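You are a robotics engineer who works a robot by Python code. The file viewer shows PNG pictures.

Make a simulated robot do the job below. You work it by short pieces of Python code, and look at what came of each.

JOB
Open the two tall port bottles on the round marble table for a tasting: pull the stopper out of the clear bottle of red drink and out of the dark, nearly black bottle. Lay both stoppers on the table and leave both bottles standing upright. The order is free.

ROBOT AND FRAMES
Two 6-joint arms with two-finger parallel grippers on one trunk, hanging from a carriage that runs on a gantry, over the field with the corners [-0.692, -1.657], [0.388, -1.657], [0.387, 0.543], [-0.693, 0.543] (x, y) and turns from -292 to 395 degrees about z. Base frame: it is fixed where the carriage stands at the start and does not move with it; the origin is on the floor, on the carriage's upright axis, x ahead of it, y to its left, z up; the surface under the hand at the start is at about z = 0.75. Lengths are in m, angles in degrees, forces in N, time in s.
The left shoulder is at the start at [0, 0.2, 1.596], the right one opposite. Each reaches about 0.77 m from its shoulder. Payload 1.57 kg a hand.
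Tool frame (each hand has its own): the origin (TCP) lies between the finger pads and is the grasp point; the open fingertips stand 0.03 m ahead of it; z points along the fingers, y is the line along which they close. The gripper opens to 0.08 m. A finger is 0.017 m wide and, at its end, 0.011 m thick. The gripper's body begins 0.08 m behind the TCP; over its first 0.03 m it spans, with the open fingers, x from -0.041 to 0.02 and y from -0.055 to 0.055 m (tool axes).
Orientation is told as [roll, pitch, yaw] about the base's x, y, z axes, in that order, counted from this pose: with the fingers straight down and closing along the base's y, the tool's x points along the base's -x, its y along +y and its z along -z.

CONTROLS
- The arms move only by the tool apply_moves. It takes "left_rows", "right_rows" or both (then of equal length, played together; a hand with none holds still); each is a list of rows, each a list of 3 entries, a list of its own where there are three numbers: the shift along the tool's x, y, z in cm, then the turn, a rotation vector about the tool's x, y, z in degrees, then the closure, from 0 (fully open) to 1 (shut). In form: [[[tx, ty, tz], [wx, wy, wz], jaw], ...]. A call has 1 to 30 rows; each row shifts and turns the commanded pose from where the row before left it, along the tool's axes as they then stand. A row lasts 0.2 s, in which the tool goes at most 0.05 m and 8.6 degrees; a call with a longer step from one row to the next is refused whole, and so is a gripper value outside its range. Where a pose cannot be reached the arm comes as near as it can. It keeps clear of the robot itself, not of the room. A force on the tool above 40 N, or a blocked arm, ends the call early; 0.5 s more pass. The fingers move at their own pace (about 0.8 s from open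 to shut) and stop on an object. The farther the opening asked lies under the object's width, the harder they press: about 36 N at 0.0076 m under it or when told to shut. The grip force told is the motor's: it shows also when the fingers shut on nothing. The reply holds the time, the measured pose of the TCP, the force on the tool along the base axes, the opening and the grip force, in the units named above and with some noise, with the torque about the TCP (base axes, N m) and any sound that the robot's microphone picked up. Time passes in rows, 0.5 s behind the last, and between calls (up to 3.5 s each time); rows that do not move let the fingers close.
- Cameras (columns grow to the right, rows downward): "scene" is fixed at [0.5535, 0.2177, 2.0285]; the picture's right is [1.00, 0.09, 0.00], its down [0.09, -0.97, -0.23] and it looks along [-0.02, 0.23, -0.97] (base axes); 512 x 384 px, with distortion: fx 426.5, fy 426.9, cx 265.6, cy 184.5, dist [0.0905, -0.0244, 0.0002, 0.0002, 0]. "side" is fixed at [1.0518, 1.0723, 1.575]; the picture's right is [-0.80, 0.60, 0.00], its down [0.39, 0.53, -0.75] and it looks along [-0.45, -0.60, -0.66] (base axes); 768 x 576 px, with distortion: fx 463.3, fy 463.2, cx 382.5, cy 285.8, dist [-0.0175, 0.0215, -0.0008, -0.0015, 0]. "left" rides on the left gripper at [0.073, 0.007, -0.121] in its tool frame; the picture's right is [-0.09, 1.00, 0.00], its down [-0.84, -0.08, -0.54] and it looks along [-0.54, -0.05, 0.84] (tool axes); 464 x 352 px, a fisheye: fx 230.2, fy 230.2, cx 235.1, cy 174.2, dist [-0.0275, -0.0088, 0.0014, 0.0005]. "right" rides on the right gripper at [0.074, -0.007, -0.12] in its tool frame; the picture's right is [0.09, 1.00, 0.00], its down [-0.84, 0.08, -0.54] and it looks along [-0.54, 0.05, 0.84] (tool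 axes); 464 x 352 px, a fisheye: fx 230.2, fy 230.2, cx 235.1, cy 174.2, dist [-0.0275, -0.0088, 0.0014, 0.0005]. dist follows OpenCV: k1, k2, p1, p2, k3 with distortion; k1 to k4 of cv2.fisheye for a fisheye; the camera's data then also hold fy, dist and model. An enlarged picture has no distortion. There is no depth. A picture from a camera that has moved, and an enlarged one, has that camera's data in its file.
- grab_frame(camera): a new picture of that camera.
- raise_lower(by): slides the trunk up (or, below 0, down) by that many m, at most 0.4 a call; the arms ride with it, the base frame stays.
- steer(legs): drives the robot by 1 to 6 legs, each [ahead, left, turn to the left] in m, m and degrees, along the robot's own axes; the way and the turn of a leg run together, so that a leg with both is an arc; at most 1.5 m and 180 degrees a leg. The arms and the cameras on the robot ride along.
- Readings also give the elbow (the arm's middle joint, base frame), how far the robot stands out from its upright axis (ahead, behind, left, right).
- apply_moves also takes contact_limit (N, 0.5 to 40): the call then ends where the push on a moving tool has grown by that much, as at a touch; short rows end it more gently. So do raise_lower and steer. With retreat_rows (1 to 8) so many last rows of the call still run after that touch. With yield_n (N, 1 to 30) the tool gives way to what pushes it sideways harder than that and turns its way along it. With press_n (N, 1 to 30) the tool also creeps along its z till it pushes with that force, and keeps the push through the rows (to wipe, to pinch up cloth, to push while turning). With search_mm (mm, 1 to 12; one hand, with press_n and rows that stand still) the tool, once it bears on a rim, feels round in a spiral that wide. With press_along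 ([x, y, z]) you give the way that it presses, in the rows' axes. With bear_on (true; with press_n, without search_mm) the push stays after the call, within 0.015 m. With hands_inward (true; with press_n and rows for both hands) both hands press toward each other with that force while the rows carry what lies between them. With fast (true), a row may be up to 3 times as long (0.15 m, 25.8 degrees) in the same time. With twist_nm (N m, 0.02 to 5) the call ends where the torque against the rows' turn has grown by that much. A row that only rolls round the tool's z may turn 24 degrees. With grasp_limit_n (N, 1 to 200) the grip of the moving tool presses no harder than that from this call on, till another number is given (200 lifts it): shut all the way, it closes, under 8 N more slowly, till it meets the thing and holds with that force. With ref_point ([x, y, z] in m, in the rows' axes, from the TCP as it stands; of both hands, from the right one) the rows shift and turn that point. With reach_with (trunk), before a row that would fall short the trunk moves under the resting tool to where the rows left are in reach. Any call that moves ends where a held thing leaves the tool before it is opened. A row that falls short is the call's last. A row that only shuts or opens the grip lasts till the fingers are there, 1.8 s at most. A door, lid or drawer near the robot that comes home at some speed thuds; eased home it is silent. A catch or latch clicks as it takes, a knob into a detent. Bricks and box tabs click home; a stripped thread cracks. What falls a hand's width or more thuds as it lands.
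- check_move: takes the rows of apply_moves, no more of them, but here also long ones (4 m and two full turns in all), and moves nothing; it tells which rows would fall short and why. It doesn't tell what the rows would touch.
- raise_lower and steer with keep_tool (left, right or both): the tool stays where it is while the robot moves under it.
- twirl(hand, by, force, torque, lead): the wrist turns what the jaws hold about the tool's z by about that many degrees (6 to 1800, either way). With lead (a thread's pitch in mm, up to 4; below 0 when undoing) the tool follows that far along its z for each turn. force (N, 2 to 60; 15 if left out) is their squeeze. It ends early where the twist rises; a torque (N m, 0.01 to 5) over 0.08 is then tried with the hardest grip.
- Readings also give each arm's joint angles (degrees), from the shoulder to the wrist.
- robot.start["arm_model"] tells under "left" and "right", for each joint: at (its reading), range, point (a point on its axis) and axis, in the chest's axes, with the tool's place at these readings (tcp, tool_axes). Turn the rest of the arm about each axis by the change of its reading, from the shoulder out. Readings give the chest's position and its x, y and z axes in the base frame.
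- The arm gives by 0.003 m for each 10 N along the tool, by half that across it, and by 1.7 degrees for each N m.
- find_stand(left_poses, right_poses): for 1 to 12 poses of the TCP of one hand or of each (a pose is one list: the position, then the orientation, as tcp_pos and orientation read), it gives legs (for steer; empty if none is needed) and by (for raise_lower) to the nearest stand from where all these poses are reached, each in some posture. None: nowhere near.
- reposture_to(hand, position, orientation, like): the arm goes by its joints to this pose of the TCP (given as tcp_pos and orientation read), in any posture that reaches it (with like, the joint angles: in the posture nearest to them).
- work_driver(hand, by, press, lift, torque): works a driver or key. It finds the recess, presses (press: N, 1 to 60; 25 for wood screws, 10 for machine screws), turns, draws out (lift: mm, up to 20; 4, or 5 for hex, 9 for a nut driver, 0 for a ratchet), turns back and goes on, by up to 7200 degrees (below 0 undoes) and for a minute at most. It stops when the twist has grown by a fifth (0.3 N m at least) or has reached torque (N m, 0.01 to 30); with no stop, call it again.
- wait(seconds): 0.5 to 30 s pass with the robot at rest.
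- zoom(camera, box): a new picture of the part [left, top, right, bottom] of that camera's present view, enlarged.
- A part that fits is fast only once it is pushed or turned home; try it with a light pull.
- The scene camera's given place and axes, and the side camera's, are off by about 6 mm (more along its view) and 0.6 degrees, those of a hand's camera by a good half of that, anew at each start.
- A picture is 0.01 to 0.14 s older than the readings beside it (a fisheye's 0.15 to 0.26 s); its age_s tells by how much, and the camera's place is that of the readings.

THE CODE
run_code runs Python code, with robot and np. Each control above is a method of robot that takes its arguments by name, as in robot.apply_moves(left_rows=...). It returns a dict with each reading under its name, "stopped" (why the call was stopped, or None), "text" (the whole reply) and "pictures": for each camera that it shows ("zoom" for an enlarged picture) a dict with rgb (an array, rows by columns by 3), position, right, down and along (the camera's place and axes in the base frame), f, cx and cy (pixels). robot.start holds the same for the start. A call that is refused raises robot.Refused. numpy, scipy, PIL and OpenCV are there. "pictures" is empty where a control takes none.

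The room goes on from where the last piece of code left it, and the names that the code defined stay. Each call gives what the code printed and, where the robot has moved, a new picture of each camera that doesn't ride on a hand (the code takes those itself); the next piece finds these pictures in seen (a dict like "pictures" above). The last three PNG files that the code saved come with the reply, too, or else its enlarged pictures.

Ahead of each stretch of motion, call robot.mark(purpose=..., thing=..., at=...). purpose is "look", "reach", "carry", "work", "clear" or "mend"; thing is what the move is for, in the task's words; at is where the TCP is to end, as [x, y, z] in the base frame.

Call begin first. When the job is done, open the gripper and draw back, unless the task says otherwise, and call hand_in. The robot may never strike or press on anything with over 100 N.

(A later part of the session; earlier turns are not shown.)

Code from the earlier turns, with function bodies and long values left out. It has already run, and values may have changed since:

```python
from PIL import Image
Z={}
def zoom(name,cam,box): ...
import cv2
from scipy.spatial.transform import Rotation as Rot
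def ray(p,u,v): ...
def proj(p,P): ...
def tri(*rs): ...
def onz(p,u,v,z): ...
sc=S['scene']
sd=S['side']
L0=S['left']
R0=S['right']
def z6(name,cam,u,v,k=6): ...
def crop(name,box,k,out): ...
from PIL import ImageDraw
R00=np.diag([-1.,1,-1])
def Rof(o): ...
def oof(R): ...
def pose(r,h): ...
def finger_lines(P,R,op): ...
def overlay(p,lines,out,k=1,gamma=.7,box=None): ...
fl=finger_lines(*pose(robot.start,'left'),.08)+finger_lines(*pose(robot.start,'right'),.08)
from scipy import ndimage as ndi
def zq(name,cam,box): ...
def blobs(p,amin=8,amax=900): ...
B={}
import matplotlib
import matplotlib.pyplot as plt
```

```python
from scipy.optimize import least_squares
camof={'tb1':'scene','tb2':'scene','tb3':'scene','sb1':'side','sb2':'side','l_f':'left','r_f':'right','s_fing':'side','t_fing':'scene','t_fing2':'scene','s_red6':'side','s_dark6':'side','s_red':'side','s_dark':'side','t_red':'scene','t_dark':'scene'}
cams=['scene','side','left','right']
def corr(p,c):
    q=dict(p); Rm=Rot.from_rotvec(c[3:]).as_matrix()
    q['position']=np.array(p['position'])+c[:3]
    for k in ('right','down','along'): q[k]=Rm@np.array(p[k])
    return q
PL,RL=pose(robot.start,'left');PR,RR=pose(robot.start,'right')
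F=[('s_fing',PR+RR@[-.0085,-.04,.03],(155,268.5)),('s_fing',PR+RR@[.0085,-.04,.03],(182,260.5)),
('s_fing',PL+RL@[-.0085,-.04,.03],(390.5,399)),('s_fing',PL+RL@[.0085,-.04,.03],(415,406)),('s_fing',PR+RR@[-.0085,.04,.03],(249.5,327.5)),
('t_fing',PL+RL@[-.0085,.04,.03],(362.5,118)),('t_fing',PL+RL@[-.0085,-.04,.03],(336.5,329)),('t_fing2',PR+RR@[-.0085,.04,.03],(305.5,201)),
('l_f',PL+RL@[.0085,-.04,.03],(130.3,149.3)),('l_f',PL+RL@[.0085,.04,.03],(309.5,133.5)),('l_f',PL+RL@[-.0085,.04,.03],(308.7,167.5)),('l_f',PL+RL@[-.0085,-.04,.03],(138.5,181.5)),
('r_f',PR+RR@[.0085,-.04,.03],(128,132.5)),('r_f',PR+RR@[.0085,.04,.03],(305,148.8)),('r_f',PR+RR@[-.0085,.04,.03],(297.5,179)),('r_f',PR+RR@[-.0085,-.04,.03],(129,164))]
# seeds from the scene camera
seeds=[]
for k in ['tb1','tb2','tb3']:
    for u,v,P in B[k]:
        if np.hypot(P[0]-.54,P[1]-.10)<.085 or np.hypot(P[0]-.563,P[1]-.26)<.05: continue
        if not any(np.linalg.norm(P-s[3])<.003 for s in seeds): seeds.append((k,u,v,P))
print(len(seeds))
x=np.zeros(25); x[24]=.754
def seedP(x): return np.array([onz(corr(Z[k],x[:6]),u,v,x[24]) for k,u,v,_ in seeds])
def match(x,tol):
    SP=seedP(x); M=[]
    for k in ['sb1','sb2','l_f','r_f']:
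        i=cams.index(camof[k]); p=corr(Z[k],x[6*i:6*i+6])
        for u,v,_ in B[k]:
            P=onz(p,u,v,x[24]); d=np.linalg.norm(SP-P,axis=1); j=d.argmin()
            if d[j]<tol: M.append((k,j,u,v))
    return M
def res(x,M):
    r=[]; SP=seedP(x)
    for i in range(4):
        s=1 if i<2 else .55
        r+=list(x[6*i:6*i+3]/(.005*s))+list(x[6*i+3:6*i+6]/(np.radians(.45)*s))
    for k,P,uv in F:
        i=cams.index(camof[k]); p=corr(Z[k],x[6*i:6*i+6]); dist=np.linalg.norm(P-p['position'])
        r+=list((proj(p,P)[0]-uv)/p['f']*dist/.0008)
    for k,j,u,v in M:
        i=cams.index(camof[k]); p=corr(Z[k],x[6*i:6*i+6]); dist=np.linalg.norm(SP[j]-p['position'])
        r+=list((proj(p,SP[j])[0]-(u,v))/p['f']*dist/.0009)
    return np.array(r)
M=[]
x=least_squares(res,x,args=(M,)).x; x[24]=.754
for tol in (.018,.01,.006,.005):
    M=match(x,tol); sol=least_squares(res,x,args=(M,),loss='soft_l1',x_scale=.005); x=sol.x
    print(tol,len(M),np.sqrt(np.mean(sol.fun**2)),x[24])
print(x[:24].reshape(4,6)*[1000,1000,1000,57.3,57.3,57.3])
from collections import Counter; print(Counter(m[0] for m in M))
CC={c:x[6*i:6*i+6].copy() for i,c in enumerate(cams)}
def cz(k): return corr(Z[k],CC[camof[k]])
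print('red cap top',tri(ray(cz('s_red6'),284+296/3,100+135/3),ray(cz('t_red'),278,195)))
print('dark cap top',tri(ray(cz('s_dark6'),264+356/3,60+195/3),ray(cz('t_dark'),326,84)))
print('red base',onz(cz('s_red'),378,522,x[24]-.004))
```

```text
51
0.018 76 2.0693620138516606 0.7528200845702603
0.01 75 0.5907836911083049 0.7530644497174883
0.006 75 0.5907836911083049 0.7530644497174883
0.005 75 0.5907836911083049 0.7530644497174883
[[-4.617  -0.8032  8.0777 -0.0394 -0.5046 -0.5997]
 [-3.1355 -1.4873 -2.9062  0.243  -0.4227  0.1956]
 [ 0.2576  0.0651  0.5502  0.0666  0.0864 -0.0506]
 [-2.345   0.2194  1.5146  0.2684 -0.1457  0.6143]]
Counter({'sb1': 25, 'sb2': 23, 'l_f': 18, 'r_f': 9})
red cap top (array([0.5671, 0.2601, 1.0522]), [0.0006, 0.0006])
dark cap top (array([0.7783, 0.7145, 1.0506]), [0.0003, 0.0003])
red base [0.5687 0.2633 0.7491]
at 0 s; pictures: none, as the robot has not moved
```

```python
RED=np.array([.5671,.2601]); DARK=np.array([.7783,.7145])
def ring(c,z,r,a0=0,a1=360):
    t=np.radians(np.linspace(a0,a1,40)); return np.stack([c[0]+r*np.cos(t),c[1]+r*np.sin(t),z+0*t],1)
def front(name,c,r,u,v):
    o,d=ray(cz(name),u,v); e=o[:2]-c; a=d[:2]@d[:2]; b=2*e@d[:2]; cc=e@e-r*r
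    t=(-b-np.sqrt(b*b-4*a*cc))/(2*a); return (o+t*d)[2]
def width(name,c,z,du): 
    p=cz(name); return du/p['f']*((np.r_[c,z]-p['position'])@p['along'])
print('red cap d',width('s_red6',RED,1.047,270/3),'lip',width('s_red6',RED,1.035,252/3),'neck',width('s_red6',RED,1.02,231/3),'below',width('s_red6',RED,1.0,213/3))
print('dark cap d',width('s_dark6',DARK,1.047,405/3),'lip',width('s_dark6',DARK,1.035,384/3),'neck',width('s_dark6',DARK,1.02,345/3),'below',width('s_dark6',DARK,1.0,333/3))
for n,r,u,v in [('cap top edge',.0165,298,200),('cap bottom',.0165,300,266),('red band',.0155,303,322),('sleeve bottom',.0145,315,542)]: print('red',n,front('s_red6',RED,r,284+u/3,100+v/3))
for n,r,u,v in [('cap top edge',.0165,355,342),('cap bottom',.0165,355,419),('red band',.0155,355,475),('sleeve bottom',.0145,352,712)]: print('dark',n,front('s_dark6',DARK,r,264+u/3,60+v/3))
overlay(cz('s_red'),[ring(RED,z,r) for z,r in [(1.05,.0168),(1.04,.0168),(1.0,.0142),(.98,.015),(.96,.02),(.92,.037),(.75,.037)]],'c1.png',2,box=(250,30,500,576))
overlay(cz('s_dark'),[ring(DARK,z,r) for z,r in [(1.05,.0168),(1.04,.0168),(1.0,.0142),(.98,.015),(.96,.02),(.92,.039),(.75,.039)]],'c2.png',2,box=(250,0,500,576))
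```

```text
red cap d 0.03403711720592782 lip 0.03200970473736093 neck 0.02961921012002299 below 0.027651750200685995
dark cap d 0.033341978252033236 lip 0.031982748239193344 neck 0.029149593437089758 below 0.028669901263269622
red cap top edge 1.0523030504040056
red cap bottom 1.043075128799083
red red band 1.0345682918484642
red sleeve bottom 1.0019770356725988
dark cap top edge 1.051896054244795
dark cap bottom 1.0422001026585663
dark red band 1.0337827404835558
dark sleeve bottom 1.0008886710666998
at 0 s; pictures: c1.png, c2.png
```

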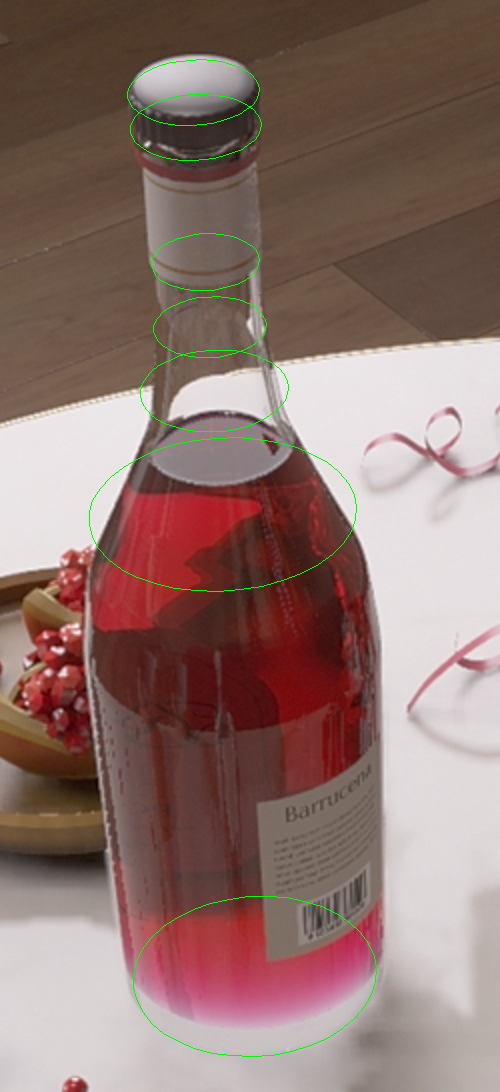

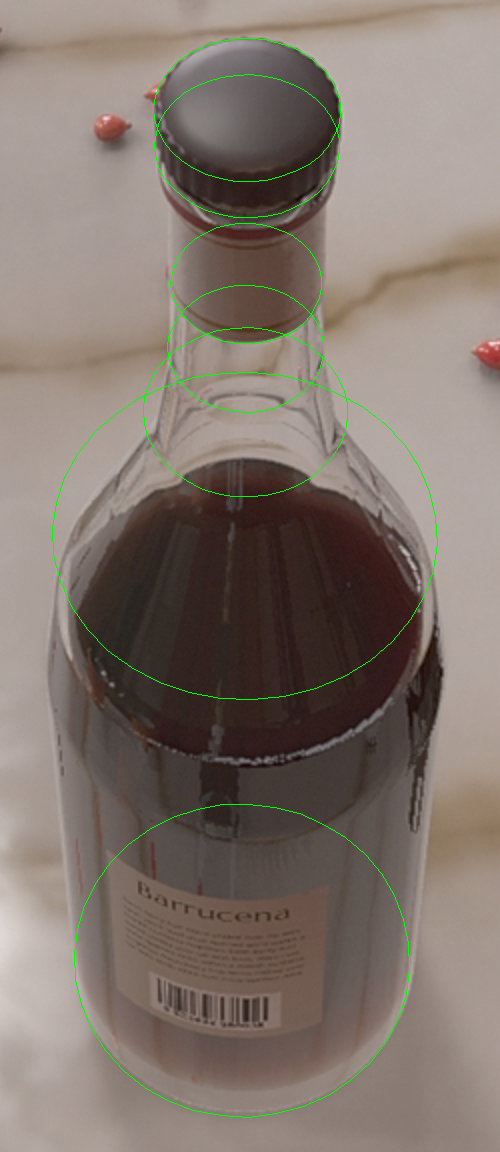

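```python
AM=robot.start['arm_model']
IDX=[0,1,3,4,5,6]
def fk(h,q,pts=False):
    m=AM[h]; T=np.eye(4); P=[]
    for i in range(7):
        p=np.array(m['point'][i]); P.append(T[:3,:3]@p+T[:3,3])
        if i==2: continue
        a=np.array(m['axis'][i]); a=a/np.linalg.norm(a)
        Rm=Rot.from_rotvec(a*np.radians(q[i]-m['at'][i])).as_matrix()
        Ti=np.eye(4);Ti[:3,:3]=Rm;Ti[:3,3]=p-Rm@p; T=T@Ti
    p=T[:3,:3]@np.array(m['tcp'])+T[:3,3]; R=T[:3,:3]@np.array(m['tool_axes']).T
    return (p,R,np.array(P)) if pts else (p,R)
def Rz(a): return Rot.from_euler('z',a,degrees=True).as_matrix()
def ik(h,P,R,st,q0):
    # st = x,y,z,heading
    C=Rz(st[3]); p=C.T@(np.array(P)-st[:3]); Rr=C.T@R
    rg=np.array(AM[h]['range'])[IDX]
    def f(v):
        q=np.zeros(7);q[IDX]=v; a,b=fk(h,q)
        return np.r_[(a-p),.2*Rot.from_matrix(b@Rr.T).as_rotvec()]
    v0=np.clip(np.array(q0,float)[IDX],rg[:,0]+.01,rg[:,1]-.01)
    s=least_squares(f,v0,bounds=(rg[:,0],rg[:,1]),xtol=1e-6,ftol=1e-6)
    q=np.zeros(7);q[IDX]=s.x
    return q,np.linalg.norm(s.fun)
def Rap(az,dn): return Rof([0,-(90-dn),az])   # approach azimuth, tilt below level
def wpts(h,q,st):
    p,R,P=fk(h,q,True); C=Rz(st[3]); return (C@P.T).T+st[:3],C@p+st[:3],C@R
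QL=np.array(robot.start['left_joint angles']);QR=np.array(robot.start['right_joint angles'])
def show(h,P,R,st,q0,n=''):
    q,e=ik(h,P,R,np.array(st,float),q0); W,_,_=wpts(h,q,np.array(st,float))
    print(f'{n:8s}{h:6s}',np.round(q).astype(int),'err %.4f'%e,'elbow',W[3].round(2),'wrist',W[5].round(2)); return q
def at(c,z,R,ahead=0): return np.r_[c,z]-R[:,2]*ahead
for st,al,ar in [((.15,.10,1.47,15),-25,60),((.17,.12,1.47,15),-25,60),((.17,.18,1.47,10),-30,55)]:
    print(st)
    R=Rap(al,12); q=show('left',at(RED,1.052,R,.018),R,st,[0,-7,0,82,-80,-46,80],'cap')
    show('left',at(RED,1.052,R,.018),R,st,[0,-7,0,82,80,-46,-80],'cap')
    show('left',at(RED,1.10,R,.018),R,st,q,'up');show('left',at(RED,1.052,R,.10),R,st,q,'pre')
    R=Rap(ar,15); q=show('right',at(RED,1.0,R,0.005),R,st,[-20,10,0,60,80,-46,-80],'neck');show('right',at(RED,1.0,R,0.005),R,st,[-20,10,0,60,-80,-46,80],'neck')
    show('right',at(RED,1.0,R,.09),R,st,q,'pre')
    for xy in [(.56,.45),(.52,.42),(.44,.26),(.48,.28)]:
        R=Rap(0,80); show('left',at(xy,.767,R,.018),R,st,QL,'lay')
E=[onz(corr(sc,CC['scene']),u,v,.75)[:2] for u,v in [(104,230),(270,60),(430,225),(250,383),(150,112),(385,335)]]
s=least_squares(lambda c:[np.hypot(*(e-c[:2]))-c[2] for e in E],[.5,.4,.5]);print('table',s.x,s.fun)
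```

```text
(0.15, 0.1, 1.47, 15)
cap     left   [   0    0    0   82 -100   40   92] err 0.0000 elbow [0.13 0.3  1.17] wrist [0.35 0.36 1.1 ]
cap     left   [  0   0   0  82  80 -40 -88] err 0.0000 elbow [0.13 0.3  1.17] wrist [0.35 0.36 1.1 ]
up      left   [   0   -2    0   96 -113   43  110] err 0.0000 elbow [0.12 0.3  1.17] wrist [0.35 0.36 1.15]
pre     left   [  14  -11    0   98 -102   54   95] err 0.0000 elbow [0.08 0.28 1.17] wrist [0.28 0.39 1.12]
neck    right  [ -17   12    0   55  101  -27 -111] err 0.0000 elbow [ 0.28 -0.04  1.18] wrist [0.46 0.07 1.06]
neck    right  [-17  12   0  55 -79  27  69] err 0.0000 elbow [ 0.28 -0.04  1.18] wrist [0.46 0.07 1.06]
pre     right  [ -8  -5   0  82  82 -36 -91] err 0.0000 elbow [ 0.21 -0.09  1.17] wrist [ 0.41 -0.    1.08]
lay     left   [  5  35   0  14   5 -30 -24] err 0.0909 elbow [0.29 0.36 1.24] wrist [0.43 0.41 1.06]
lay     left   [  3  32   0  14   5 -30 -22] err 0.0629 elbow [0.28 0.35 1.23] wrist [0.42 0.4  1.05]
lay     left   [-21  26   0  14  -2 -30   8] err 0.0099 elbow [0.26 0.28 1.21] wrist [0.39 0.26 1.01]
lay     left   [-17  29   0  14  -1 -30   3] err 0.0297 elbow [0.27 0.29 1.22] wrist [0.41 0.28 1.03]
(0.17, 0.12, 1.47, 15)
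cap     left   [  -3   -5    0   87 -100   36   94] err 0.0000 elbow [0.13 0.31 1.17] wrist [0.35 0.36 1.1 ]
cap     left   [ -3  -5   0  87  80 -36 -86] err 0.0000 elbow [0.13 0.31 1.17] wrist [0.35 0.36 1.1 ]
up      left   [  -3   -6    0  101 -115   40  112] err 0.0000 elbow [0.12 0.31 1.17] wrist [0.35 0.36 1.15]
pre     left   [  12  -16    0  102 -102   52   94] err 0.0000 elbow [0.07 0.29 1.17] wrist [0.28 0.39 1.12]
neck    right  [ -16    6    0   64   96  -28 -105] err 0.0000 elbow [ 0.28 -0.04  1.17] wrist [0.46 0.07 1.06]
neck    right  [-16   6   0  64 -84  28  75] err 0.0000 elbow [ 0.28 -0.04  1.17] wrist [0.46 0.07 1.06]
pre     right  [ -5  -9   0  87  82 -39 -92] err 0.0000 elbow [ 0.21 -0.08  1.17] wrist [ 0.41 -0.    1.08]
lay     left   [  4  33   0  14   5 -30 -22] err 0.0757 elbow [0.3  0.37 1.24] wrist [0.45 0.42 1.05]
lay     left   [  1  31   0  14   5 -30 -20] err 0.0488 elbow [0.29 0.36 1.23] wrist [0.43 0.4  1.04]
lay     left   [-26  25   0  14  -4 -30  14] err 0.0016 elbow [0.27 0.28 1.21] wrist [0.4  0.26 1.01]
lay     left   [-21  28   0  14  -2 -30   7] err 0.0200 elbow [0.29 0.3  1.22] wrist [0.42 0.28 1.02]
(0.17, 0.18, 1.47, 10)
cap     left   [  -9   -7    0   90 -101   31   96] err 0.0000 elbow [0.13 0.38 1.17] wrist [0.36 0.38 1.1 ]
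cap     left   [ -9  -7   0  90  79 -31 -84] err 0.0000 elbow [0.13 0.38 1.17] wrist [0.36 0.38 1.1 ]
up      left   [  -9   -8    0  103 -119   35  117] err 0.0000 elbow [0.12 0.38 1.17] wrist [0.36 0.38 1.15]
pre     left   [   5  -19    0  104 -102   45   95] err 0.0000 elbow [0.07 0.36 1.17] wrist [0.29 0.42 1.12]
neck    right  [ -12    2    0   69   92  -32 -102] err 0.0000 elbow [ 0.24 -0.    1.17] wrist [0.44 0.08 1.06]
neck    right  [-12   2   0  69 -88  32  78] err 0.0000 elbow [ 0.24 -0.    1.17] wrist [0.44 0.08 1.06]
pre     right  [  2 -12   0  89  82 -45 -94] err 0.0000 elbow [ 0.17 -0.02  1.17] wrist [0.39 0.01 1.08]
lay     left   [  1  32   0  14   3 -30 -13] err 0.0569 elbow [0.32 0.41 1.23] wrist [0.46 0.44 1.04]
lay     left   [ -3  29   0  14   2 -30  -9] err 0.0326 elbow [0.31 0.4  1.22] wrist [0.45 0.42 1.03]
lay     left   [-34  25   0  14  -8 -30  30] err 0.0030 elbow [0.28 0.31 1.21] wrist [0.4  0.26 1.01]
lay     left   [-28  27   0  14  -5 -30  22] err 0.0180 elbow [0.3  0.33 1.22] wrist [0.42 0.29 1.02]
table [0.5496 0.445  0.4904] [ 0.0022  0.0031 -0.0014 -0.0001 -0.0042  0.0004]
at 0 s; pictures: none, as the robot has not moved
```

```python
def tmap(p,out,z=.75,x0=0,x1=1.1,y0=-.1,y1=1.0,k=800):
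    xs=np.arange(x0,x1,1/k); ys=np.arange(y1,y0,-1/k); X,Y=np.meshgrid(xs,ys)
    uv=proj(p,np.stack([X.ravel(),Y.ravel(),np.full(X.size,z)],1)).reshape(X.shape+(2,)).astype(np.float32)
    im=Image.fromarray(cv2.remap(p['rgb'],uv[...,0],uv[...,1],cv2.INTER_CUBIC)); d=ImageDraw.Draw(im)
    for g in np.arange(np.ceil(x0*10)/10,x1,.1): d.line([((g-x0)*k,0),((g-x0)*k,im.height)],fill=(0,160,255)); d.text(((g-x0)*k+2,2),'%.1f'%g,fill=(255,255,0))
    for g in np.arange(np.ceil(y0*10)/10,y1,.1): d.line([(0,(y1-g)*k),(im.width,(y1-g)*k)],fill=(0,160,255)); d.text((2,(y1-g)*k+2),'%.1f'%g,fill=(255,255,0))
    im.save(out)
scc=corr(sc,CC['scene']); sdc=corr(sd,CC['side'])
tmap(scc,'c1.png')
camof.update(s_all='side',t_all='scene',t_mid='scene')
print('globe',tri(ray(cz('s_all'),478,210),ray(cz('t_all'),205,98)),66/1562*1.08)
print('canes',tri(ray(cz('s_all'),260,170),ray(cz('t_all'),262,210)),tri(ray(cz('s_all'),248,213),ray(cz('t_all'),315,183)))
print('lantern rim',tri(ray(cz('s_all'),463,250),ray(cz('t_all'),217,112)))
print('glass',tri(ray(cz('s_red'),647,57),ray(corr(R0,CC['right']),353,66),ray(L0,141,20)))
print('small',tri(ray(cz('s_all'),242,40),ray(corr(R0,CC['right']),432,26)))
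print('cup1',tri(ray(sdc,243,315),ray(scc,397,228)),'cup2',tri(ray(sdc,256,404),ray(scc,416,168)))
```

```text
globe (array([0.2968, 0.5558, 0.9929]), [0.0006, 0.0006]) 0.04563380281690141
canes (array([0.3745, 0.4362, 0.9934]), [0.0035, 0.0035]) (array([0.4235, 0.4713, 0.9961]), [0.0005, 0.0005])
lantern rim (array([0.3024, 0.5528, 0.9609]), [0.0028, 0.0028])
glass (array([0.2569, 0.1311, 0.8976]), [0.0049, 0.0037, 0.0062])
small (array([0.1765, 0.2064, 0.9303]), [0.0007, 0.0007])
cup1 (array([0.8892, 0.3878, 0.9209]), [0.0002, 0.0002]) cup2 (array([0.9517, 0.5656, 0.8828]), [0.0003, 0.0003])
at 0 s; pictures: c1.png
```

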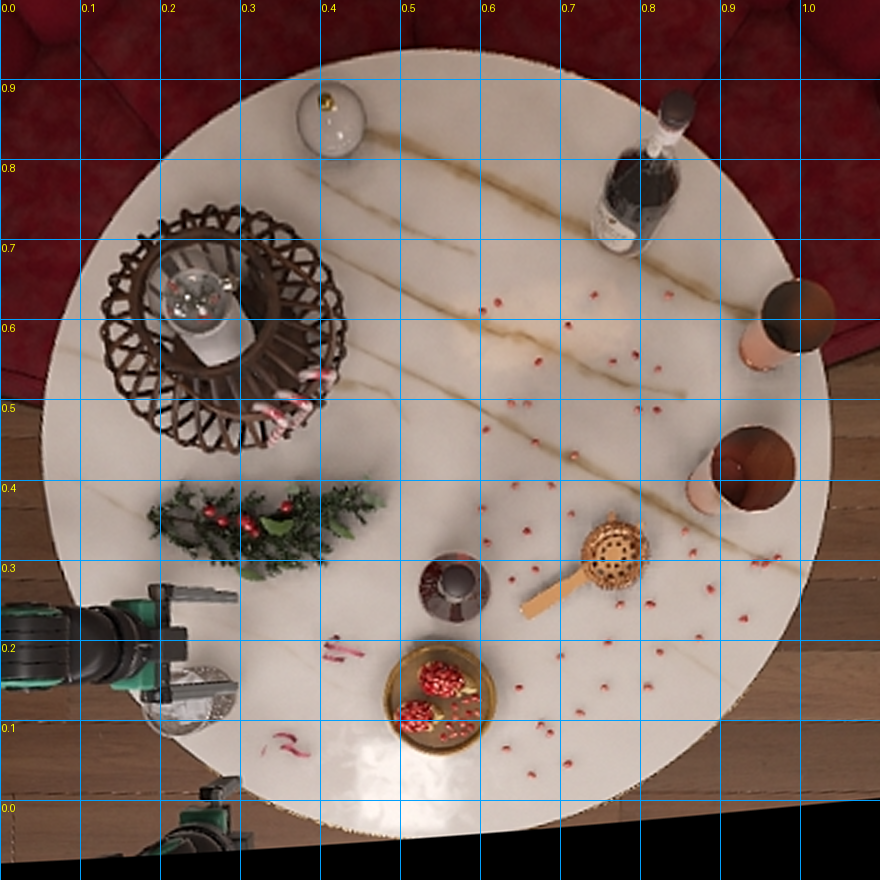

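```python
def test(c,st,al,ar,lay,layaz):
    print(st,al,ar)
    R=Rap(al,10); q=show('left',at(c,1.052,R,.018),R,st,[0,-7,0,82,80,-46,-80],'cap')
    show('left',at(c,1.10,R,.018),R,st,q,'up');show('left',at(c,1.052,R,.085),R,st,q,'pre')
    R=Rap(ar,15); q=show('right',at(c,.998,R,0.008),R,st,[-20,10,0,60,80,-46,-80],'neck')
    show('right',at(c,.998,R,.08),R,st,q,'pre')
    R=Rap(layaz,81); show('left',at(lay,.767,R,.018),R,st,QL,'lay')
test(RED,(.17,.10,1.45,15),-25,60,(.45,.255),-10)
test(RED,(.16,.10,1.45,10),-25,60,(.45,.255),-10)
test(RED,(.16,.08,1.44,12),-25,60,(.45,.255),-10)
test(DARK,(.38,.50,1.45,22),-15,70,(.60,.73),0)
test(DARK,(.385,.53,1.45,20),-20,65,(.60,.73),0)
```

```text
(0.17, 0.1, 1.45, 15) -25 60
cap     left   [  1  -4   0  90  80 -41 -85] err 0.0000 elbow [0.13 0.3  1.15] wrist [0.35 0.36 1.09]
up      left   [  1  -5   0 103  68 -45 -69] err 0.0000 elbow [0.12 0.29 1.15] wrist [0.35 0.36 1.14]
pre     left   [ 14 -13   0 101  79 -54 -85] err 0.0000 elbow [0.09 0.27 1.15] wrist [0.29 0.39 1.11]
neck    right  [-19   6   0  69  87 -25 -94] err 0.0000 elbow [ 0.27 -0.06  1.15] wrist [0.45 0.07 1.06]
pre     right  [-11  -8   0  89  76 -34 -83] err 0.0000 elbow [ 0.22 -0.1   1.15] wrist [0.42 0.   1.08]
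lay     left   [-21  18   0  36   1 -45  -5] err 0.0000 elbow [0.24 0.28 1.17] wrist [0.41 0.26 1.01]
(0.16, 0.1, 1.45, 10) -25 60
cap     left   [  6  -6   0  92  80 -41 -85] err 0.0000 elbow [0.13 0.3  1.15] wrist [0.35 0.36 1.09]
up      left   [  6  -7   0 104  68 -44 -69] err 0.0000 elbow [0.12 0.3  1.15] wrist [0.35 0.36 1.14]
pre     left   [ 19 -15   0 102  79 -54 -86] err 0.0000 elbow [0.09 0.27 1.15] wrist [0.29 0.39 1.11]
neck    right  [-22  11   0  62  90 -27 -98] err 0.0000 elbow [ 0.27 -0.05  1.16] wrist [0.45 0.07 1.06]
pre     right  [-14  -3   0  84  76 -35 -84] err 0.0000 elbow [ 0.21 -0.09  1.15] wrist [0.42 0.   1.08]
lay     left   [-17  16   0  40   1 -47  -3] err 0.0000 elbow [0.24 0.28 1.17] wrist [0.41 0.26 1.01]
(0.16, 0.08, 1.44, 12) -25 60
cap     left   [  8  -4   0  92  78 -46 -83] err 0.0000 elbow [0.13 0.28 1.14] wrist [0.35 0.36 1.09]
up      left   [  8  -4   0 104  68 -49 -68] err 0.0000 elbow [0.13 0.28 1.14] wrist [0.35 0.36 1.14]
pre     left   [ 19 -13   0 103  78 -55 -83] err 0.0077 elbow [0.09 0.26 1.14] wrist [0.29 0.38 1.1 ]
neck    right  [-23  11   0  64  86 -24 -92] err 0.0000 elbow [ 0.28 -0.06  1.15] wrist [0.45 0.07 1.06]
pre     right  [-17  -3   0  86  72 -32 -77] err 0.0000 elbow [ 0.22 -0.11  1.14] wrist [0.42 0.   1.08]
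lay     left   [-15  15   0  45   1 -50  -8] err 0.0000 elbow [0.23 0.27 1.16] wrist [0.41 0.26 1.01]
(0.38, 0.5, 1.45, 22) -15 70
cap     left   [ -1  -1   0  87  79 -36 -84] err 0.0000 elbow [0.33 0.69 1.15] wrist [0.55 0.78 1.09]
up      left   [ -1  -2   0  99  65 -39 -66] err 0.0000 elbow [0.33 0.69 1.15] wrist [0.55 0.78 1.14]
pre     left   [  9 -11   0  99  78 -47 -83] err 0.0000 elbow [0.28 0.67 1.15] wrist [0.48 0.79 1.11]
neck    right  [-15  12   0  60  90 -31 -99] err 0.0000 elbow [0.53 0.37 1.16] wrist [0.7  0.5  1.06]
pre     right  [ -7  -1   0  82  77 -41 -86] err 0.0000 elbow [0.48 0.33 1.15] wrist [0.68 0.44 1.08]
lay     left   [-12   8   0  52   2 -51 -11] err 0.0000 elbow [0.38 0.7  1.15] wrist [0.56 0.73 1.01]
(0.385, 0.53, 1.45, 20) -20 65
cap     left   [ -2  -3   0  89  80 -38 -85] err 0.0000 elbow [0.33 0.72 1.15] wrist [0.55 0.8  1.09]
up      left   [ -2  -4   0 101  66 -42 -67] err 0.0000 elbow [0.33 0.72 1.15] wrist [0.55 0.8  1.14]
pre     left   [ 10 -12   0 100  79 -50 -84] err 0.0000 elbow [0.29 0.7  1.15] wrist [0.49 0.82 1.11]
neck    right  [-16   6   0  68  87 -28 -95] err 0.0000 elbow [0.51 0.38 1.15] wrist [0.68 0.51 1.06]
pre     right  [ -8  -6   0  88  77 -37 -84] err 0.0000 elbow [0.45 0.34 1.15] wrist [0.65 0.45 1.08]
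lay     left   [-17   4   0  57   1 -52  -3] err 0.0000 elbow [0.37 0.72 1.15] wrist [0.56 0.73 1.01]
at 0 s; pictures: none, as the robot has not moved
```

```python
from scipy.spatial.transform import Slerp
from scipy.interpolate import PchipInterpolator, CubicSpline
cur=robot.start
def stand(r):
    ax=np.array(r['chest axes']); return np.r_[r['chest position'],np.degrees(np.arctan2(ax[0][1],ax[0][0]))]
def ease(n): 
    t=np.arange(1,n+1)/n; return .5*(1-np.cos(np.pi*t))*.75+.25*t
def rows_of(P0,R0_,poses,jaws):
    rows=[];P,R=P0,R0_
    for (p,r),j in zip(poses,jaws):
        rows.append([list(map(float,R.T@(p-P)*100)),list(map(float,Rot.from_matrix(R.T@r).as_rotvec(degrees=True))),float(j)]);P,R=p,r
    return rows
def maxstep(rows): return round(max(np.linalg.norm(r[0]) for r in rows),2),round(max(np.linalg.norm(r[1]) for r in rows),2)
def hand_pts(P,R,op=.08):
    pts=[]
    for s in(-1,1):
        for z in np.linspace(.024,-.08,12): pts.append([0,s*(op/2+.006),z,.011])
    for x in(-.029,.008):
        for y in np.linspace(-.043,.043,5):
            for z in(-.092,-.11): pts.append([x,y,z,.014])
    pts+= [[0,0,z,.045] for z in(-.14,-.17,-.2,-.225)]+[[.078,0,-.13,.03],[.05,0,-.15,.025]]
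    a=np.array(pts); return np.c_[a[:,:3]@R.T+P,a[:,3]]
def arm_pts(h,q,st,op=.08):
    W,P,R=wpts(h,q,st); a=[hand_pts(P,R,op)]
    for i,j in((1,3),(3,4),(4,5)): a.append(np.c_[np.linspace(W[i],W[j],6),np.full(6,.05)])
    return np.vstack(a)
OBS={'glass':(.255,.128,.045,.905),'small':(.176,.206,.03,.94),'lantern':(.30,.553,.155,.97),'globe':(.297,.556,.047,1.04),'cane1':(.375,.436,.03,1.005),'cane2':(.4,.455,.03,1.005),'cane3':(.424,.471,.03,1.005),
 'garland':(.41,.355,.06,.80),'plate':(.55,.127,.07,.80),'cup1':(.889,.388,.047,.925),'cup2':(.952,.566,.045,.887),'bauble':(.413,.83,.045,.845),
 'redbody':(*RED,.04,.93),'redsh':(*RED,.027,.965),'redneck':(*RED,.017,1.054),'darkbody':(*DARK,.04,.94),'darksh':(*DARK,.027,.965),'darkneck':(*DARK,.017,1.054)}
def clear(a):
    o={}
    for k,(x,y,r,z) in OBS.items():
        dr=np.maximum(np.hypot(a[:,0]-x,a[:,1]-y)-r,0); dz=np.maximum(a[:,2]-z,0); o[k]=(np.hypot(dr,dz)-a[:,3]).min()
    return o
def mutual(a,b): return (np.linalg.norm(a[:,None,:3]-b[None,:,:3],axis=2)-a[:,None,3]-b[None,:,3]).min()
def audit(pl,pr,sts,ql,qr,opl=.08,opr=.08,verbose=False):
    worst={};mm=9;er=0
    for i,(a,b) in enumerate(zip(pl,pr)):
        st=np.array(sts[i] if np.ndim(sts)==2 else sts,float)
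        ql,e1=ik('left',*a,st,ql);qr,e2=ik('right',*b,st,qr);er=max(er,e1,e2)
        A=arm_pts('left',ql,st,opl);Bq=arm_pts('right',qr,st,opr);mm=min(mm,mutual(A,Bq))
        for h,X in(('L',A),('R',Bq)):
            for k,v in clear(X).items(): worst[h+k]=min(worst.get(h+k,9),v)
        if verbose: print(i,np.round(ql).astype(int),np.round(qr).astype(int),round(e1,4),round(e2,4))
    print('ik err %.4f mutual %.3f'%(er,mm),{k:round(float(v),3) for k,v in sorted(worst.items(),key=lambda x:x[1])[:7]})
    return ql,qr
def jpath(h,q0,q1,st,s,P0,R0_):
    _,p0,r0=wpts(h,q0,st); dP=P0-p0; dR=Rot.from_matrix(R0_@r0.T).as_rotvec(); out=[]
    for t in s:
        _,p,r=wpts(h,q0+(q1-q0)*t,st); out.append((p+dP*(1-t),Rot.from_rotvec(dR*(1-t)).as_matrix()@r))
    return out
ST1=np.array([.17,.11,1.46,13.]); AL,AR=-22,62
RLg,RRg=Rap(AL,10),Rap(AR,15)
qL1=show('left',at(RED,1.052,RLg,.09),RLg,ST1,[0,-7,0,82,80,-46,-80]);qR1=show('right',at(RED,.998,RRg,.085),RRg,ST1,[-20,10,0,60,80,-46,-80])
st0=stand(cur); s=ease(18)
pl=jpath('left',QL,qL1,st0,s,*pose(cur,'left'));pr=jpath('right',QR,qR1,st0,s,*pose(cur,'right'))
audit(pl,pr,st0,QL,QR,verbose=True)
lr=rows_of(*pose(cur,'left'),pl,.2*s);rr=rows_of(*pose(cur,'right'),pr,0.1*s);print(maxstep(lr),maxstep(rr))
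print(robot.check_move(left_rows=lr,right_rows=rr)['text'])
```

```text
left   [ 12 -18   0 103  81 -47 -88] err 0.0000 elbow [0.07 0.28 1.16] wrist [0.28 0.38 1.11]
        right  [ -8  -6   0  85  80 -40 -89] err 0.0000 elbow [ 0.22 -0.08  1.16] wrist [ 0.43 -0.    1.08]
0 [  1  -8   0  83   2 -46  -2] [-32  40   0  14   2 -54  30] 0.0 0.0001
1 [  1  -8   0  84   4 -46  -5] [-31  39   0  17   4 -54  26] 0.0 0.0
2 [  1  -8   0  85   8 -47  -8] [-30  37   0  21   7 -54  21] 0.0 0.0
3 [  2  -9   0  86  12 -47 -13] [-29  34   0  24  11 -53  15] 0.0 0.0
4 [  3 -10   0  87  17 -47 -18] [-27  31   0  29  16 -52   7] 0.0 0.0
5 [  4 -10   0  88  22 -47 -24] [-25  28   0  34  22 -51  -1] 0.0 0.0
6 [  4 -11   0  89  28 -47 -30] [-24  25   0  39  27 -50 -10] 0.0 0.0
7 [  5 -12   0  91  34 -47 -37] [-22  21   0  44  33 -49 -19] 0.0 0.0
8 [  6 -13   0  93  41 -47 -44] [-20  17   0  50  40 -48 -28] 0.0 0.0
9 [  7 -13   0  94  47 -47 -51] [-18  14   0  55  46 -47 -38] 0.0 0.0
10 [  8 -14   0  96  53 -47 -58] [-16  10   0  61  52 -45 -47] 0.0 0.0
11 [  9 -15   0  97  59 -47 -64] [-14   7   0  66  58 -44 -56] 0.0 0.0
12 [ 10 -16   0  98  65 -47 -70] [-13   4   0  71  63 -43 -64] 0.0 0.0
13 [ 10 -16   0 100  70 -47 -75] [-11   1   0  75  68 -42 -72] 0.0 0.0
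14 [ 11 -17   0 101  74 -47 -80] [-10  -2   0  79  72 -42 -78] 0.0 0.0
15 [ 11 -17   0 102  77 -47 -83] [ -9  -4   0  82  76 -41 -83] 0.0 0.0
16 [ 12 -18   0 102  80 -47 -86] [ -8  -5   0  84  78 -41 -87] 0.0 0.0
17 [ 12 -18   0 103  81 -47 -88] [ -8  -6   0  85  80 -40 -89] 0.0 0.0
ik err 0.0001 mutual -0.006 {'Lglass': 0.073, 'Rglass': 0.075, 'Lsmall': 0.108, 'Llantern': 0.146, 'Lcane1': 0.156, 'Rsmall': 0.162, 'Lcane2': 0.181}
(np.float64(1.99), np.float64(5.34)) (np.float64(2.06), np.float64(7.97))
right hand would fall short: row 6, 7, 8, 9, 10, 11, 12, 13, 14, 15, 16, 17, 18 (row 6: joint 3 at its end (1 is at the shoulder); short by 0.006 m and 6.0 degrees; another posture of the arm reaches the last pose; with reach_with the robot looks for a place from which the rows are in reach)
at 0 s; pictures: scene, side
```

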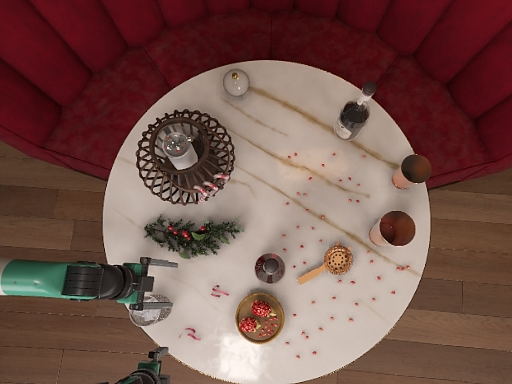

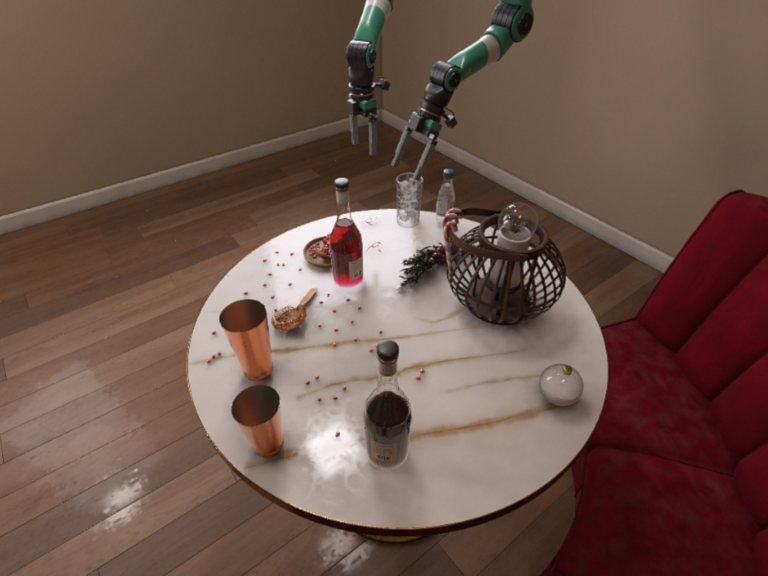

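```python
qL1=show('left',at(RED,1.055,RLg,.10),RLg,ST1,qL1);qR1=show('right',at(RED,.998,RRg,.10),RRg,ST1,qR1)
def jpath2(h,q0,qs,st,s,P0,R0_):
    _,p0,r0=wpts(h,q0,st); dP=P0-p0; dR=Rot.from_matrix(R0_@r0.T).as_rotvec(); out=[]
    for t,q in zip(s,qs):
        _,p,r=wpts(h,q,st); out.append((p+dP*(1-t),Rot.from_rotvec(dR*(1-t)).as_matrix()@r))
    return out
N=20; s=ease(N)
def pw(s,k): return 1-(1-s)**k
for name,k in [('a',[1.6,1,1,1,1,1,1]),('b',[1.6,1.5,1,1.5,1,1,1]),('c',[1.6,1.5,1,1.5,1,2.5,1]),('d',[1.6,1,1,1.4,1,3,1]),('e',[2,1.6,1,1.3,1,1,1])]:
    qs=np.array([QR+(qR1-QR)*pw(t,np.array(k)) for t in s])
    pl=jpath('left',QL,qL1,st0,pw(s,1.3),*pose(cur,'left'));pr=jpath2('right',QR,qs,st0,s,*pose(cur,'right'))
    print(name,[round(mutual(hand_pts(*a),hand_pts(*b)),3).item() for a,b in zip(pl,pr)])
    lr=rows_of(*pose(cur,'left'),pl,.2*s);rr=rows_of(*pose(cur,'right'),pr,0.1*s);print(maxstep(lr),maxstep(rr))
    print(robot.check_move(left_rows=lr,right_rows=rr)['text'])
```

```text
left   [ 14 -19   0 105  81 -49 -87] err 0.0000 elbow [0.06 0.27 1.16] wrist [0.27 0.38 1.11]
        right  [ -5  -8   0  88  79 -43 -89] err 0.0000 elbow [ 0.21 -0.09  1.16] wrist [ 0.42 -0.02  1.08]
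a [0.073, 0.067, 0.06, 0.053, 0.046, 0.04, 0.036, 0.034, 0.034, 0.036, 0.04, 0.044, 0.049, 0.052, 0.053, 0.052, 0.049, 0.045, 0.041, 0.037]
(np.float64(1.94), np.float64(5.23)) (np.float64(1.83), np.float64(7.19))
right hand would fall short: row 7, 8, 9, 10, 11, 12, 13, 14, 15, 16, 17, 18, 19 (row 7: joint 3 at its end (1 is at the shoulder); short by 0.003 m and 3.0 degrees; another posture of the arm reaches the last pose; with reach_with the robot looks for a place from which the rows are in reach)
b [0.073, 0.067, 0.061, 0.054, 0.047, 0.042, 0.037, 0.034, 0.033, 0.034, 0.036, 0.039, 0.041, 0.042, 0.043, 0.043, 0.041, 0.04, 0.039, 0.037]
(np.float64(1.94), np.float64(5.23)) (np.float64(1.91), np.float64(7.19))
right hand would fall short: row 6, 7, 8, 9, 10, 11, 12, 13, 14, 15, 16, 17, 19 (row 6: joint 3 at its end (1 is at the shoulder); short by 0.002 m and 4.0 degrees; another posture of the arm reaches the last pose; with reach_with the robot looks for a place from which the rows are in reach)
c [0.072, 0.066, 0.059, 0.053, 0.047, 0.042, 0.039, 0.037, 0.036, 0.036, 0.038, 0.04, 0.042, 0.044, 0.044, 0.044, 0.042, 0.041, 0.039, 0.037]
(np.float64(1.94), np.float64(5.23)) (np.float64(1.86), np.float64(6.75))
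right hand would fall short: row 6, 7, 8, 9, 10, 11, 12, 13, 14, 15, 16, 17, 19 (row 6: joint 3 at its end (1 is at the shoulder); short by 0.004 m and 4.0 degrees; another posture of the arm reaches the last pose; with reach_with the robot looks for a place from which the rows are in reach)
d [0.07, 0.062, 0.054, 0.05, 0.05, 0.054, 0.059, 0.062, 0.062, 0.059, 0.054, 0.048, 0.043, 0.039, 0.036, 0.034, 0.034, 0.035, 0.036, 0.037]
(np.float64(1.94), np.float64(5.23)) (np.float64(1.72), np.float64(6.89))
right hand would fall short: row 5, 6, 7, 8, 9, 10, 11, 12, 13, 14, 15, 16, 17, 18, 19, 20 (row 5: joint 3 at its end (1 is at the shoulder); short by 0.006 m and 3.0 degrees; another posture of the arm reaches the last pose; with reach_with the robot looks for a place from which the rows are in reach)
e [0.075, 0.073, 0.07, 0.068, 0.065, 0.064, 0.063, 0.063, 0.065, 0.067, 0.069, 0.07, 0.069, 0.066, 0.061, 0.056, 0.05, 0.044, 0.04, 0.037]
(np.float64(1.94), np.float64(5.23)) (np.float64(2.21), np.float64(7.45))
right hand would fall short: row 6, 7, 8, 9, 10, 11, 12, 13, 14, 15, 16, 18 (row 6: joint 3 at its end (1 is at the shoulder); short by 0.006 m and 5.0 degrees; another posture of the arm reaches the last pose; with reach_with the robot looks for a place from which the rows are in reach)
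at 0 s; pictures: scene, side
```

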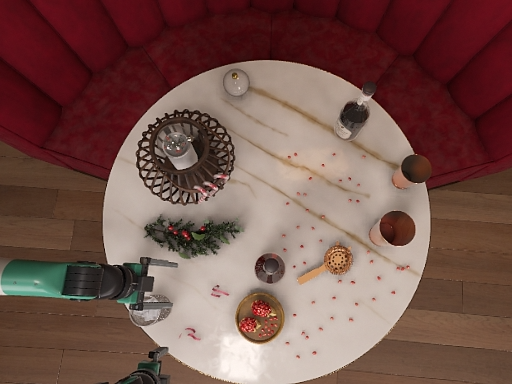

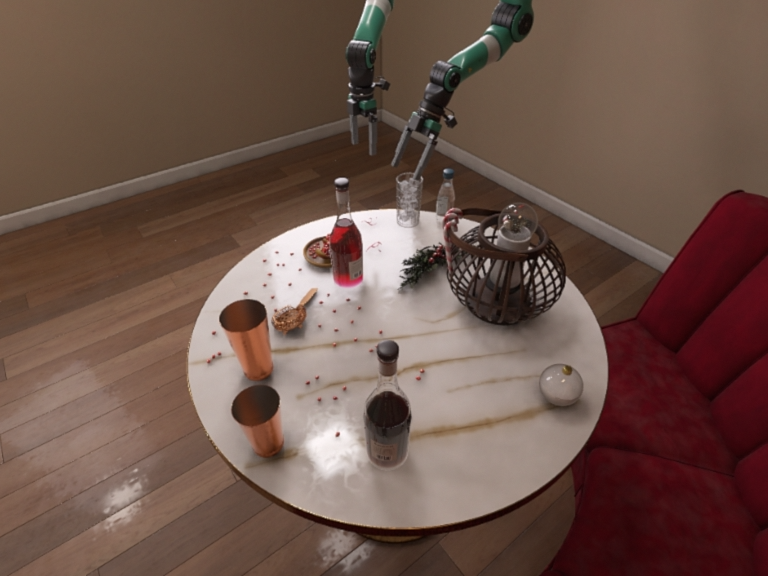

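```python
k=np.array([2,1.6,1,1.3,1,1,1])
pl=jpath('left',QL,qL1,st0,pw(s,1.3),*pose(cur,'left')); lr=rows_of(*pose(cur,'left'),pl,.2*s)
good={}
for name,dq in [('fwd',(0,2,0,4,0,0,0)),('fwd2',(0,0,0,7,0,0,0)),('elb',(0,-5,0,12,0,0,0)),('elb2',(0,-8,0,16,0,0,0)),('wr',(0,0,0,0,0,6,0)),('sh',(0,4,0,0,0,0,0)),('mix',(0,0,0,3,0,3,0))]:
    q1=QR+np.array(dq); s2=ease(N)[1:]; s2=(s2-ease(N)[0])/(1-ease(N)[0])
    qs=np.array([q1]+[q1+(qR1-q1)*pw(t,k) for t in s2])
    pr=jpath2('right',QR,qs,st0,s,*pose(cur,'right'))
    rr=rows_of(*pose(cur,'right'),pr,0.1*s)
    t=robot.check_move(left_rows=lr,right_rows=rr)['text']; good[name]=(pr,rr)
    print(name,maxstep(rr),np.round(rr[0][0],1),np.round(rr[0][1],1),round(min(mutual(hand_pts(*a),hand_pts(*b)) for a,b in zip(pl,pr)),3),t[:150])
```

```text
fwd (np.float64(5.45), np.float64(7.16)) [-4.   2.5 -2.8] [-3.2 -5.1  0. ] 0.037 right hand would fall short: row 5, 6, 7, 8, 9, 10, 11, 12, 13, 14, 15, 16, 17, 18, 19, 20 (row 5: joint 3 at its end (1 is at the shoulder); short by
fwd2 (np.float64(5.18), np.float64(7.08)) [-3.9  2.4 -2.4] [-3.7 -5.9  0. ] 0.037 right hand would fall short: row 5, 6, 7, 8, 9, 10, 11, 12, 13, 14, 15, 16, 17, 18, 19, 20 (row 5: joint 3 at its end (1 is at the shoulder); short by
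elb (np.float64(2.74), np.float64(7.06)) [-2.3  1.4 -0.5] [-3.7 -5.9  0. ] 0.037 every row is in reach
elb2 (np.float64(2.11), np.float64(8.0)) [-1.8  1.1  0.1] [-4.2 -6.8  0. ] 0.037 every row is in reach
wr (np.float64(2.35), np.float64(7.15)) [-2.   1.2 -0.1] [-3.2 -5.1 -0. ] 0.037 right hand would fall short: row 6, 7, 8, 9, 10, 11, 12, 13, 14, 15, 16, 18 (row 6: joint 3 at its end (1 is at the shoulder); short by 0.008 m and 4.
sh (np.float64(4.99), np.float64(7.3)) [-3.4  2.1 -2.9] [-2.1 -3.4  0. ] 0.037 right hand would fall short: row 6, 7, 8, 9, 10, 11, 12, 13, 14, 15, 16, 18 (row 6: joint 3 at its end (1 is at the shoulder); short by 0.01 m and 5.0
mix (np.float64(3.35), np.float64(7.15)) [-2.7  1.7 -1.1] [-3.2 -5.1 -0. ] 0.037 right hand would fall short: row 5, 6, 7, 8, 9, 10, 11, 12, 13, 14, 15, 16, 18 (row 5: joint 3 at its end (1 is at the shoulder); short by 0.008 m and
at 0 s; pictures: scene, side
```

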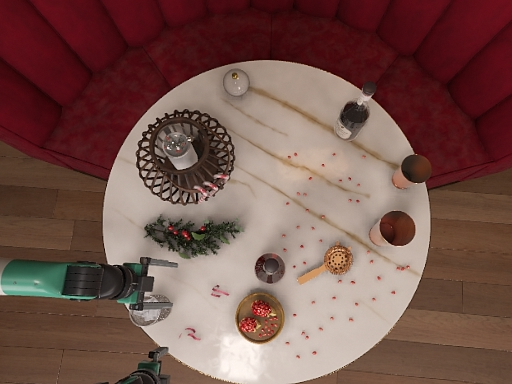

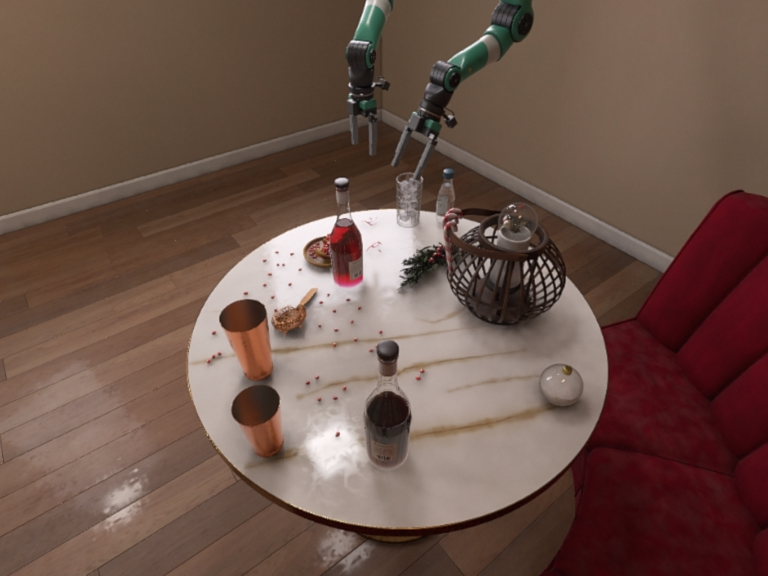

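```python
pr,rr=good['elb2']
audit(pl,pr,st0,QL,QR+np.array([0,-8,0,16,0,0,0]))
def brief(r):
    global cur; cur=r
    print('t',r['time_s'],'stopped',r['stopped'],'stand',stand(r))
    for h in('left','right'):
        print(' ',h,r[h+'_tcp_pos'],r[h+'_orientation'],'F',r[h+'_force'],'T',r[h+'_ft_torque'],'open',r[h+'_opening'],'grip',r[h+'_gripper_force'],'q',r[h+'_joint angles'])
    extra=[l for l in r['text'].split('\n') if not l.startswith(('left_','right_','time_s','chest','stands out','robot x','trunk travel'))]
    print(extra)
robot.mark(purpose='reach',thing='clear bottle of red drink',at=[float(v) for v in at(RED,.998,RRg,.008)])
brief(robot.apply_moves(left_rows=lr,right_rows=rr))
```

```text
ik err 0.0002 mutual 0.037 {'Lglass': 0.073, 'Rglass': 0.087, 'Lsmall': 0.108, 'Llantern': 0.146, 'Lcane1': 0.157, 'Lcane2': 0.181, 'Lgarland': 0.185}
t 4.5 stopped None stand [-0.001  -0.0003  1.5952  0.    ]
  left [0.3404, 0.1116, 1.2061] [-0.4, -79.9, -34.5] F [0.4, -0.1, -0.6] T [0.0, 0.03, 0.0] open 0.0639 grip 0.0 q [13.7, -19.2, 0.0, 104.6, 80.6, -48.6, -87.1]
  right [0.3581, -0.0166, 1.1595] [-0.4, -75.1, 49.2] F [-0.7, -0.1, -0.3] T [0.02, -0.02, 0.0] open 0.0725 grip 0.0 q [-5.0, -8.2, 0.0, 88.1, 79.0, -43.0, -89.1]
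["left joints allow a turn about the tool's z of: [80.0, -260.0]", "right joints allow a turn about the tool's z of: [260.0, -80.0]"]
at 5 s; pictures: scene, side
```

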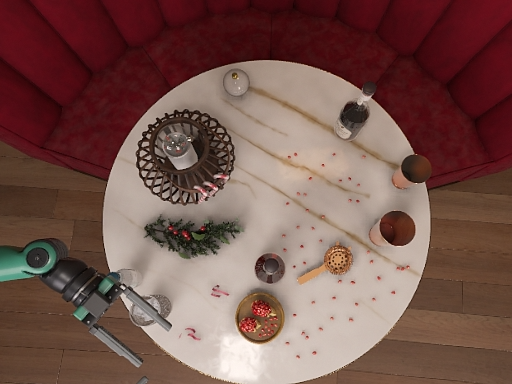

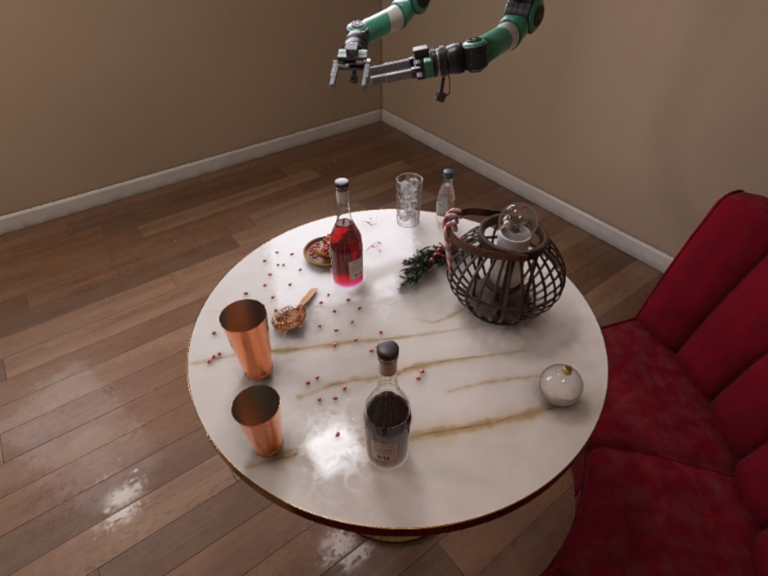

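```python
def leg(st,to):
    th=to[3]-st[3]; d=Rz(-(st[3]+th/2))[:2,:2]@(to[:2]-st[:2]); d=d/np.sinc(np.radians(th/2)/np.pi)
    return [float(d[0]),float(d[1]),float(th)]
brief(robot.steer(legs=[leg(stand(cur),ST1)]))
st=stand(cur); ql,qr=np.array(cur['left_joint angles']),np.array(cur['right_joint angles'])
low=st.copy(); low[2]=1.46
cl={**{'L'+k:v for k,v in clear(arm_pts('left',ql,low)).items()},**{'R'+k:v for k,v in clear(arm_pts('right',qr,low)).items()}}
print(sorted([(round(float(v),3),k) for k,v in cl.items()])[:6])
if min(cl.values())>.035 and cur['stopped'] is None:
    brief(robot.raise_lower(by=float(1.46-st[2])))
```

```text
t 6.3 stopped None stand [ 0.1713  0.1104  1.5943 12.8327]
  left [0.4785, 0.2952, 1.2059] [-0.2, -80.0, -21.9] F [-0.6, 0.5, -0.1] T [-0.02, 0.0, 0.0] open 0.0639 grip 0.0 q [13.9, -19.2, 0.0, 104.5, 80.8, -48.7, -87.4]
  right [0.5236, 0.1731, 1.1592] [-0.1, -75.2, 61.8] F [0.4, 0.8, -0.8] T [0.01, -0.01, -0.02] open 0.0725 grip 0.0 q [-5.0, -8.2, 0.0, 88.1, 79.1, -43.0, -89.0]
[]
[(0.033, 'Lcane1'), (0.042, 'Llantern'), (0.057, 'Rredneck'), (0.058, 'Lredneck'), (0.06, 'Lcane2'), (0.068, 'Rredsh')]
at 6 s; pictures: scene, side
```

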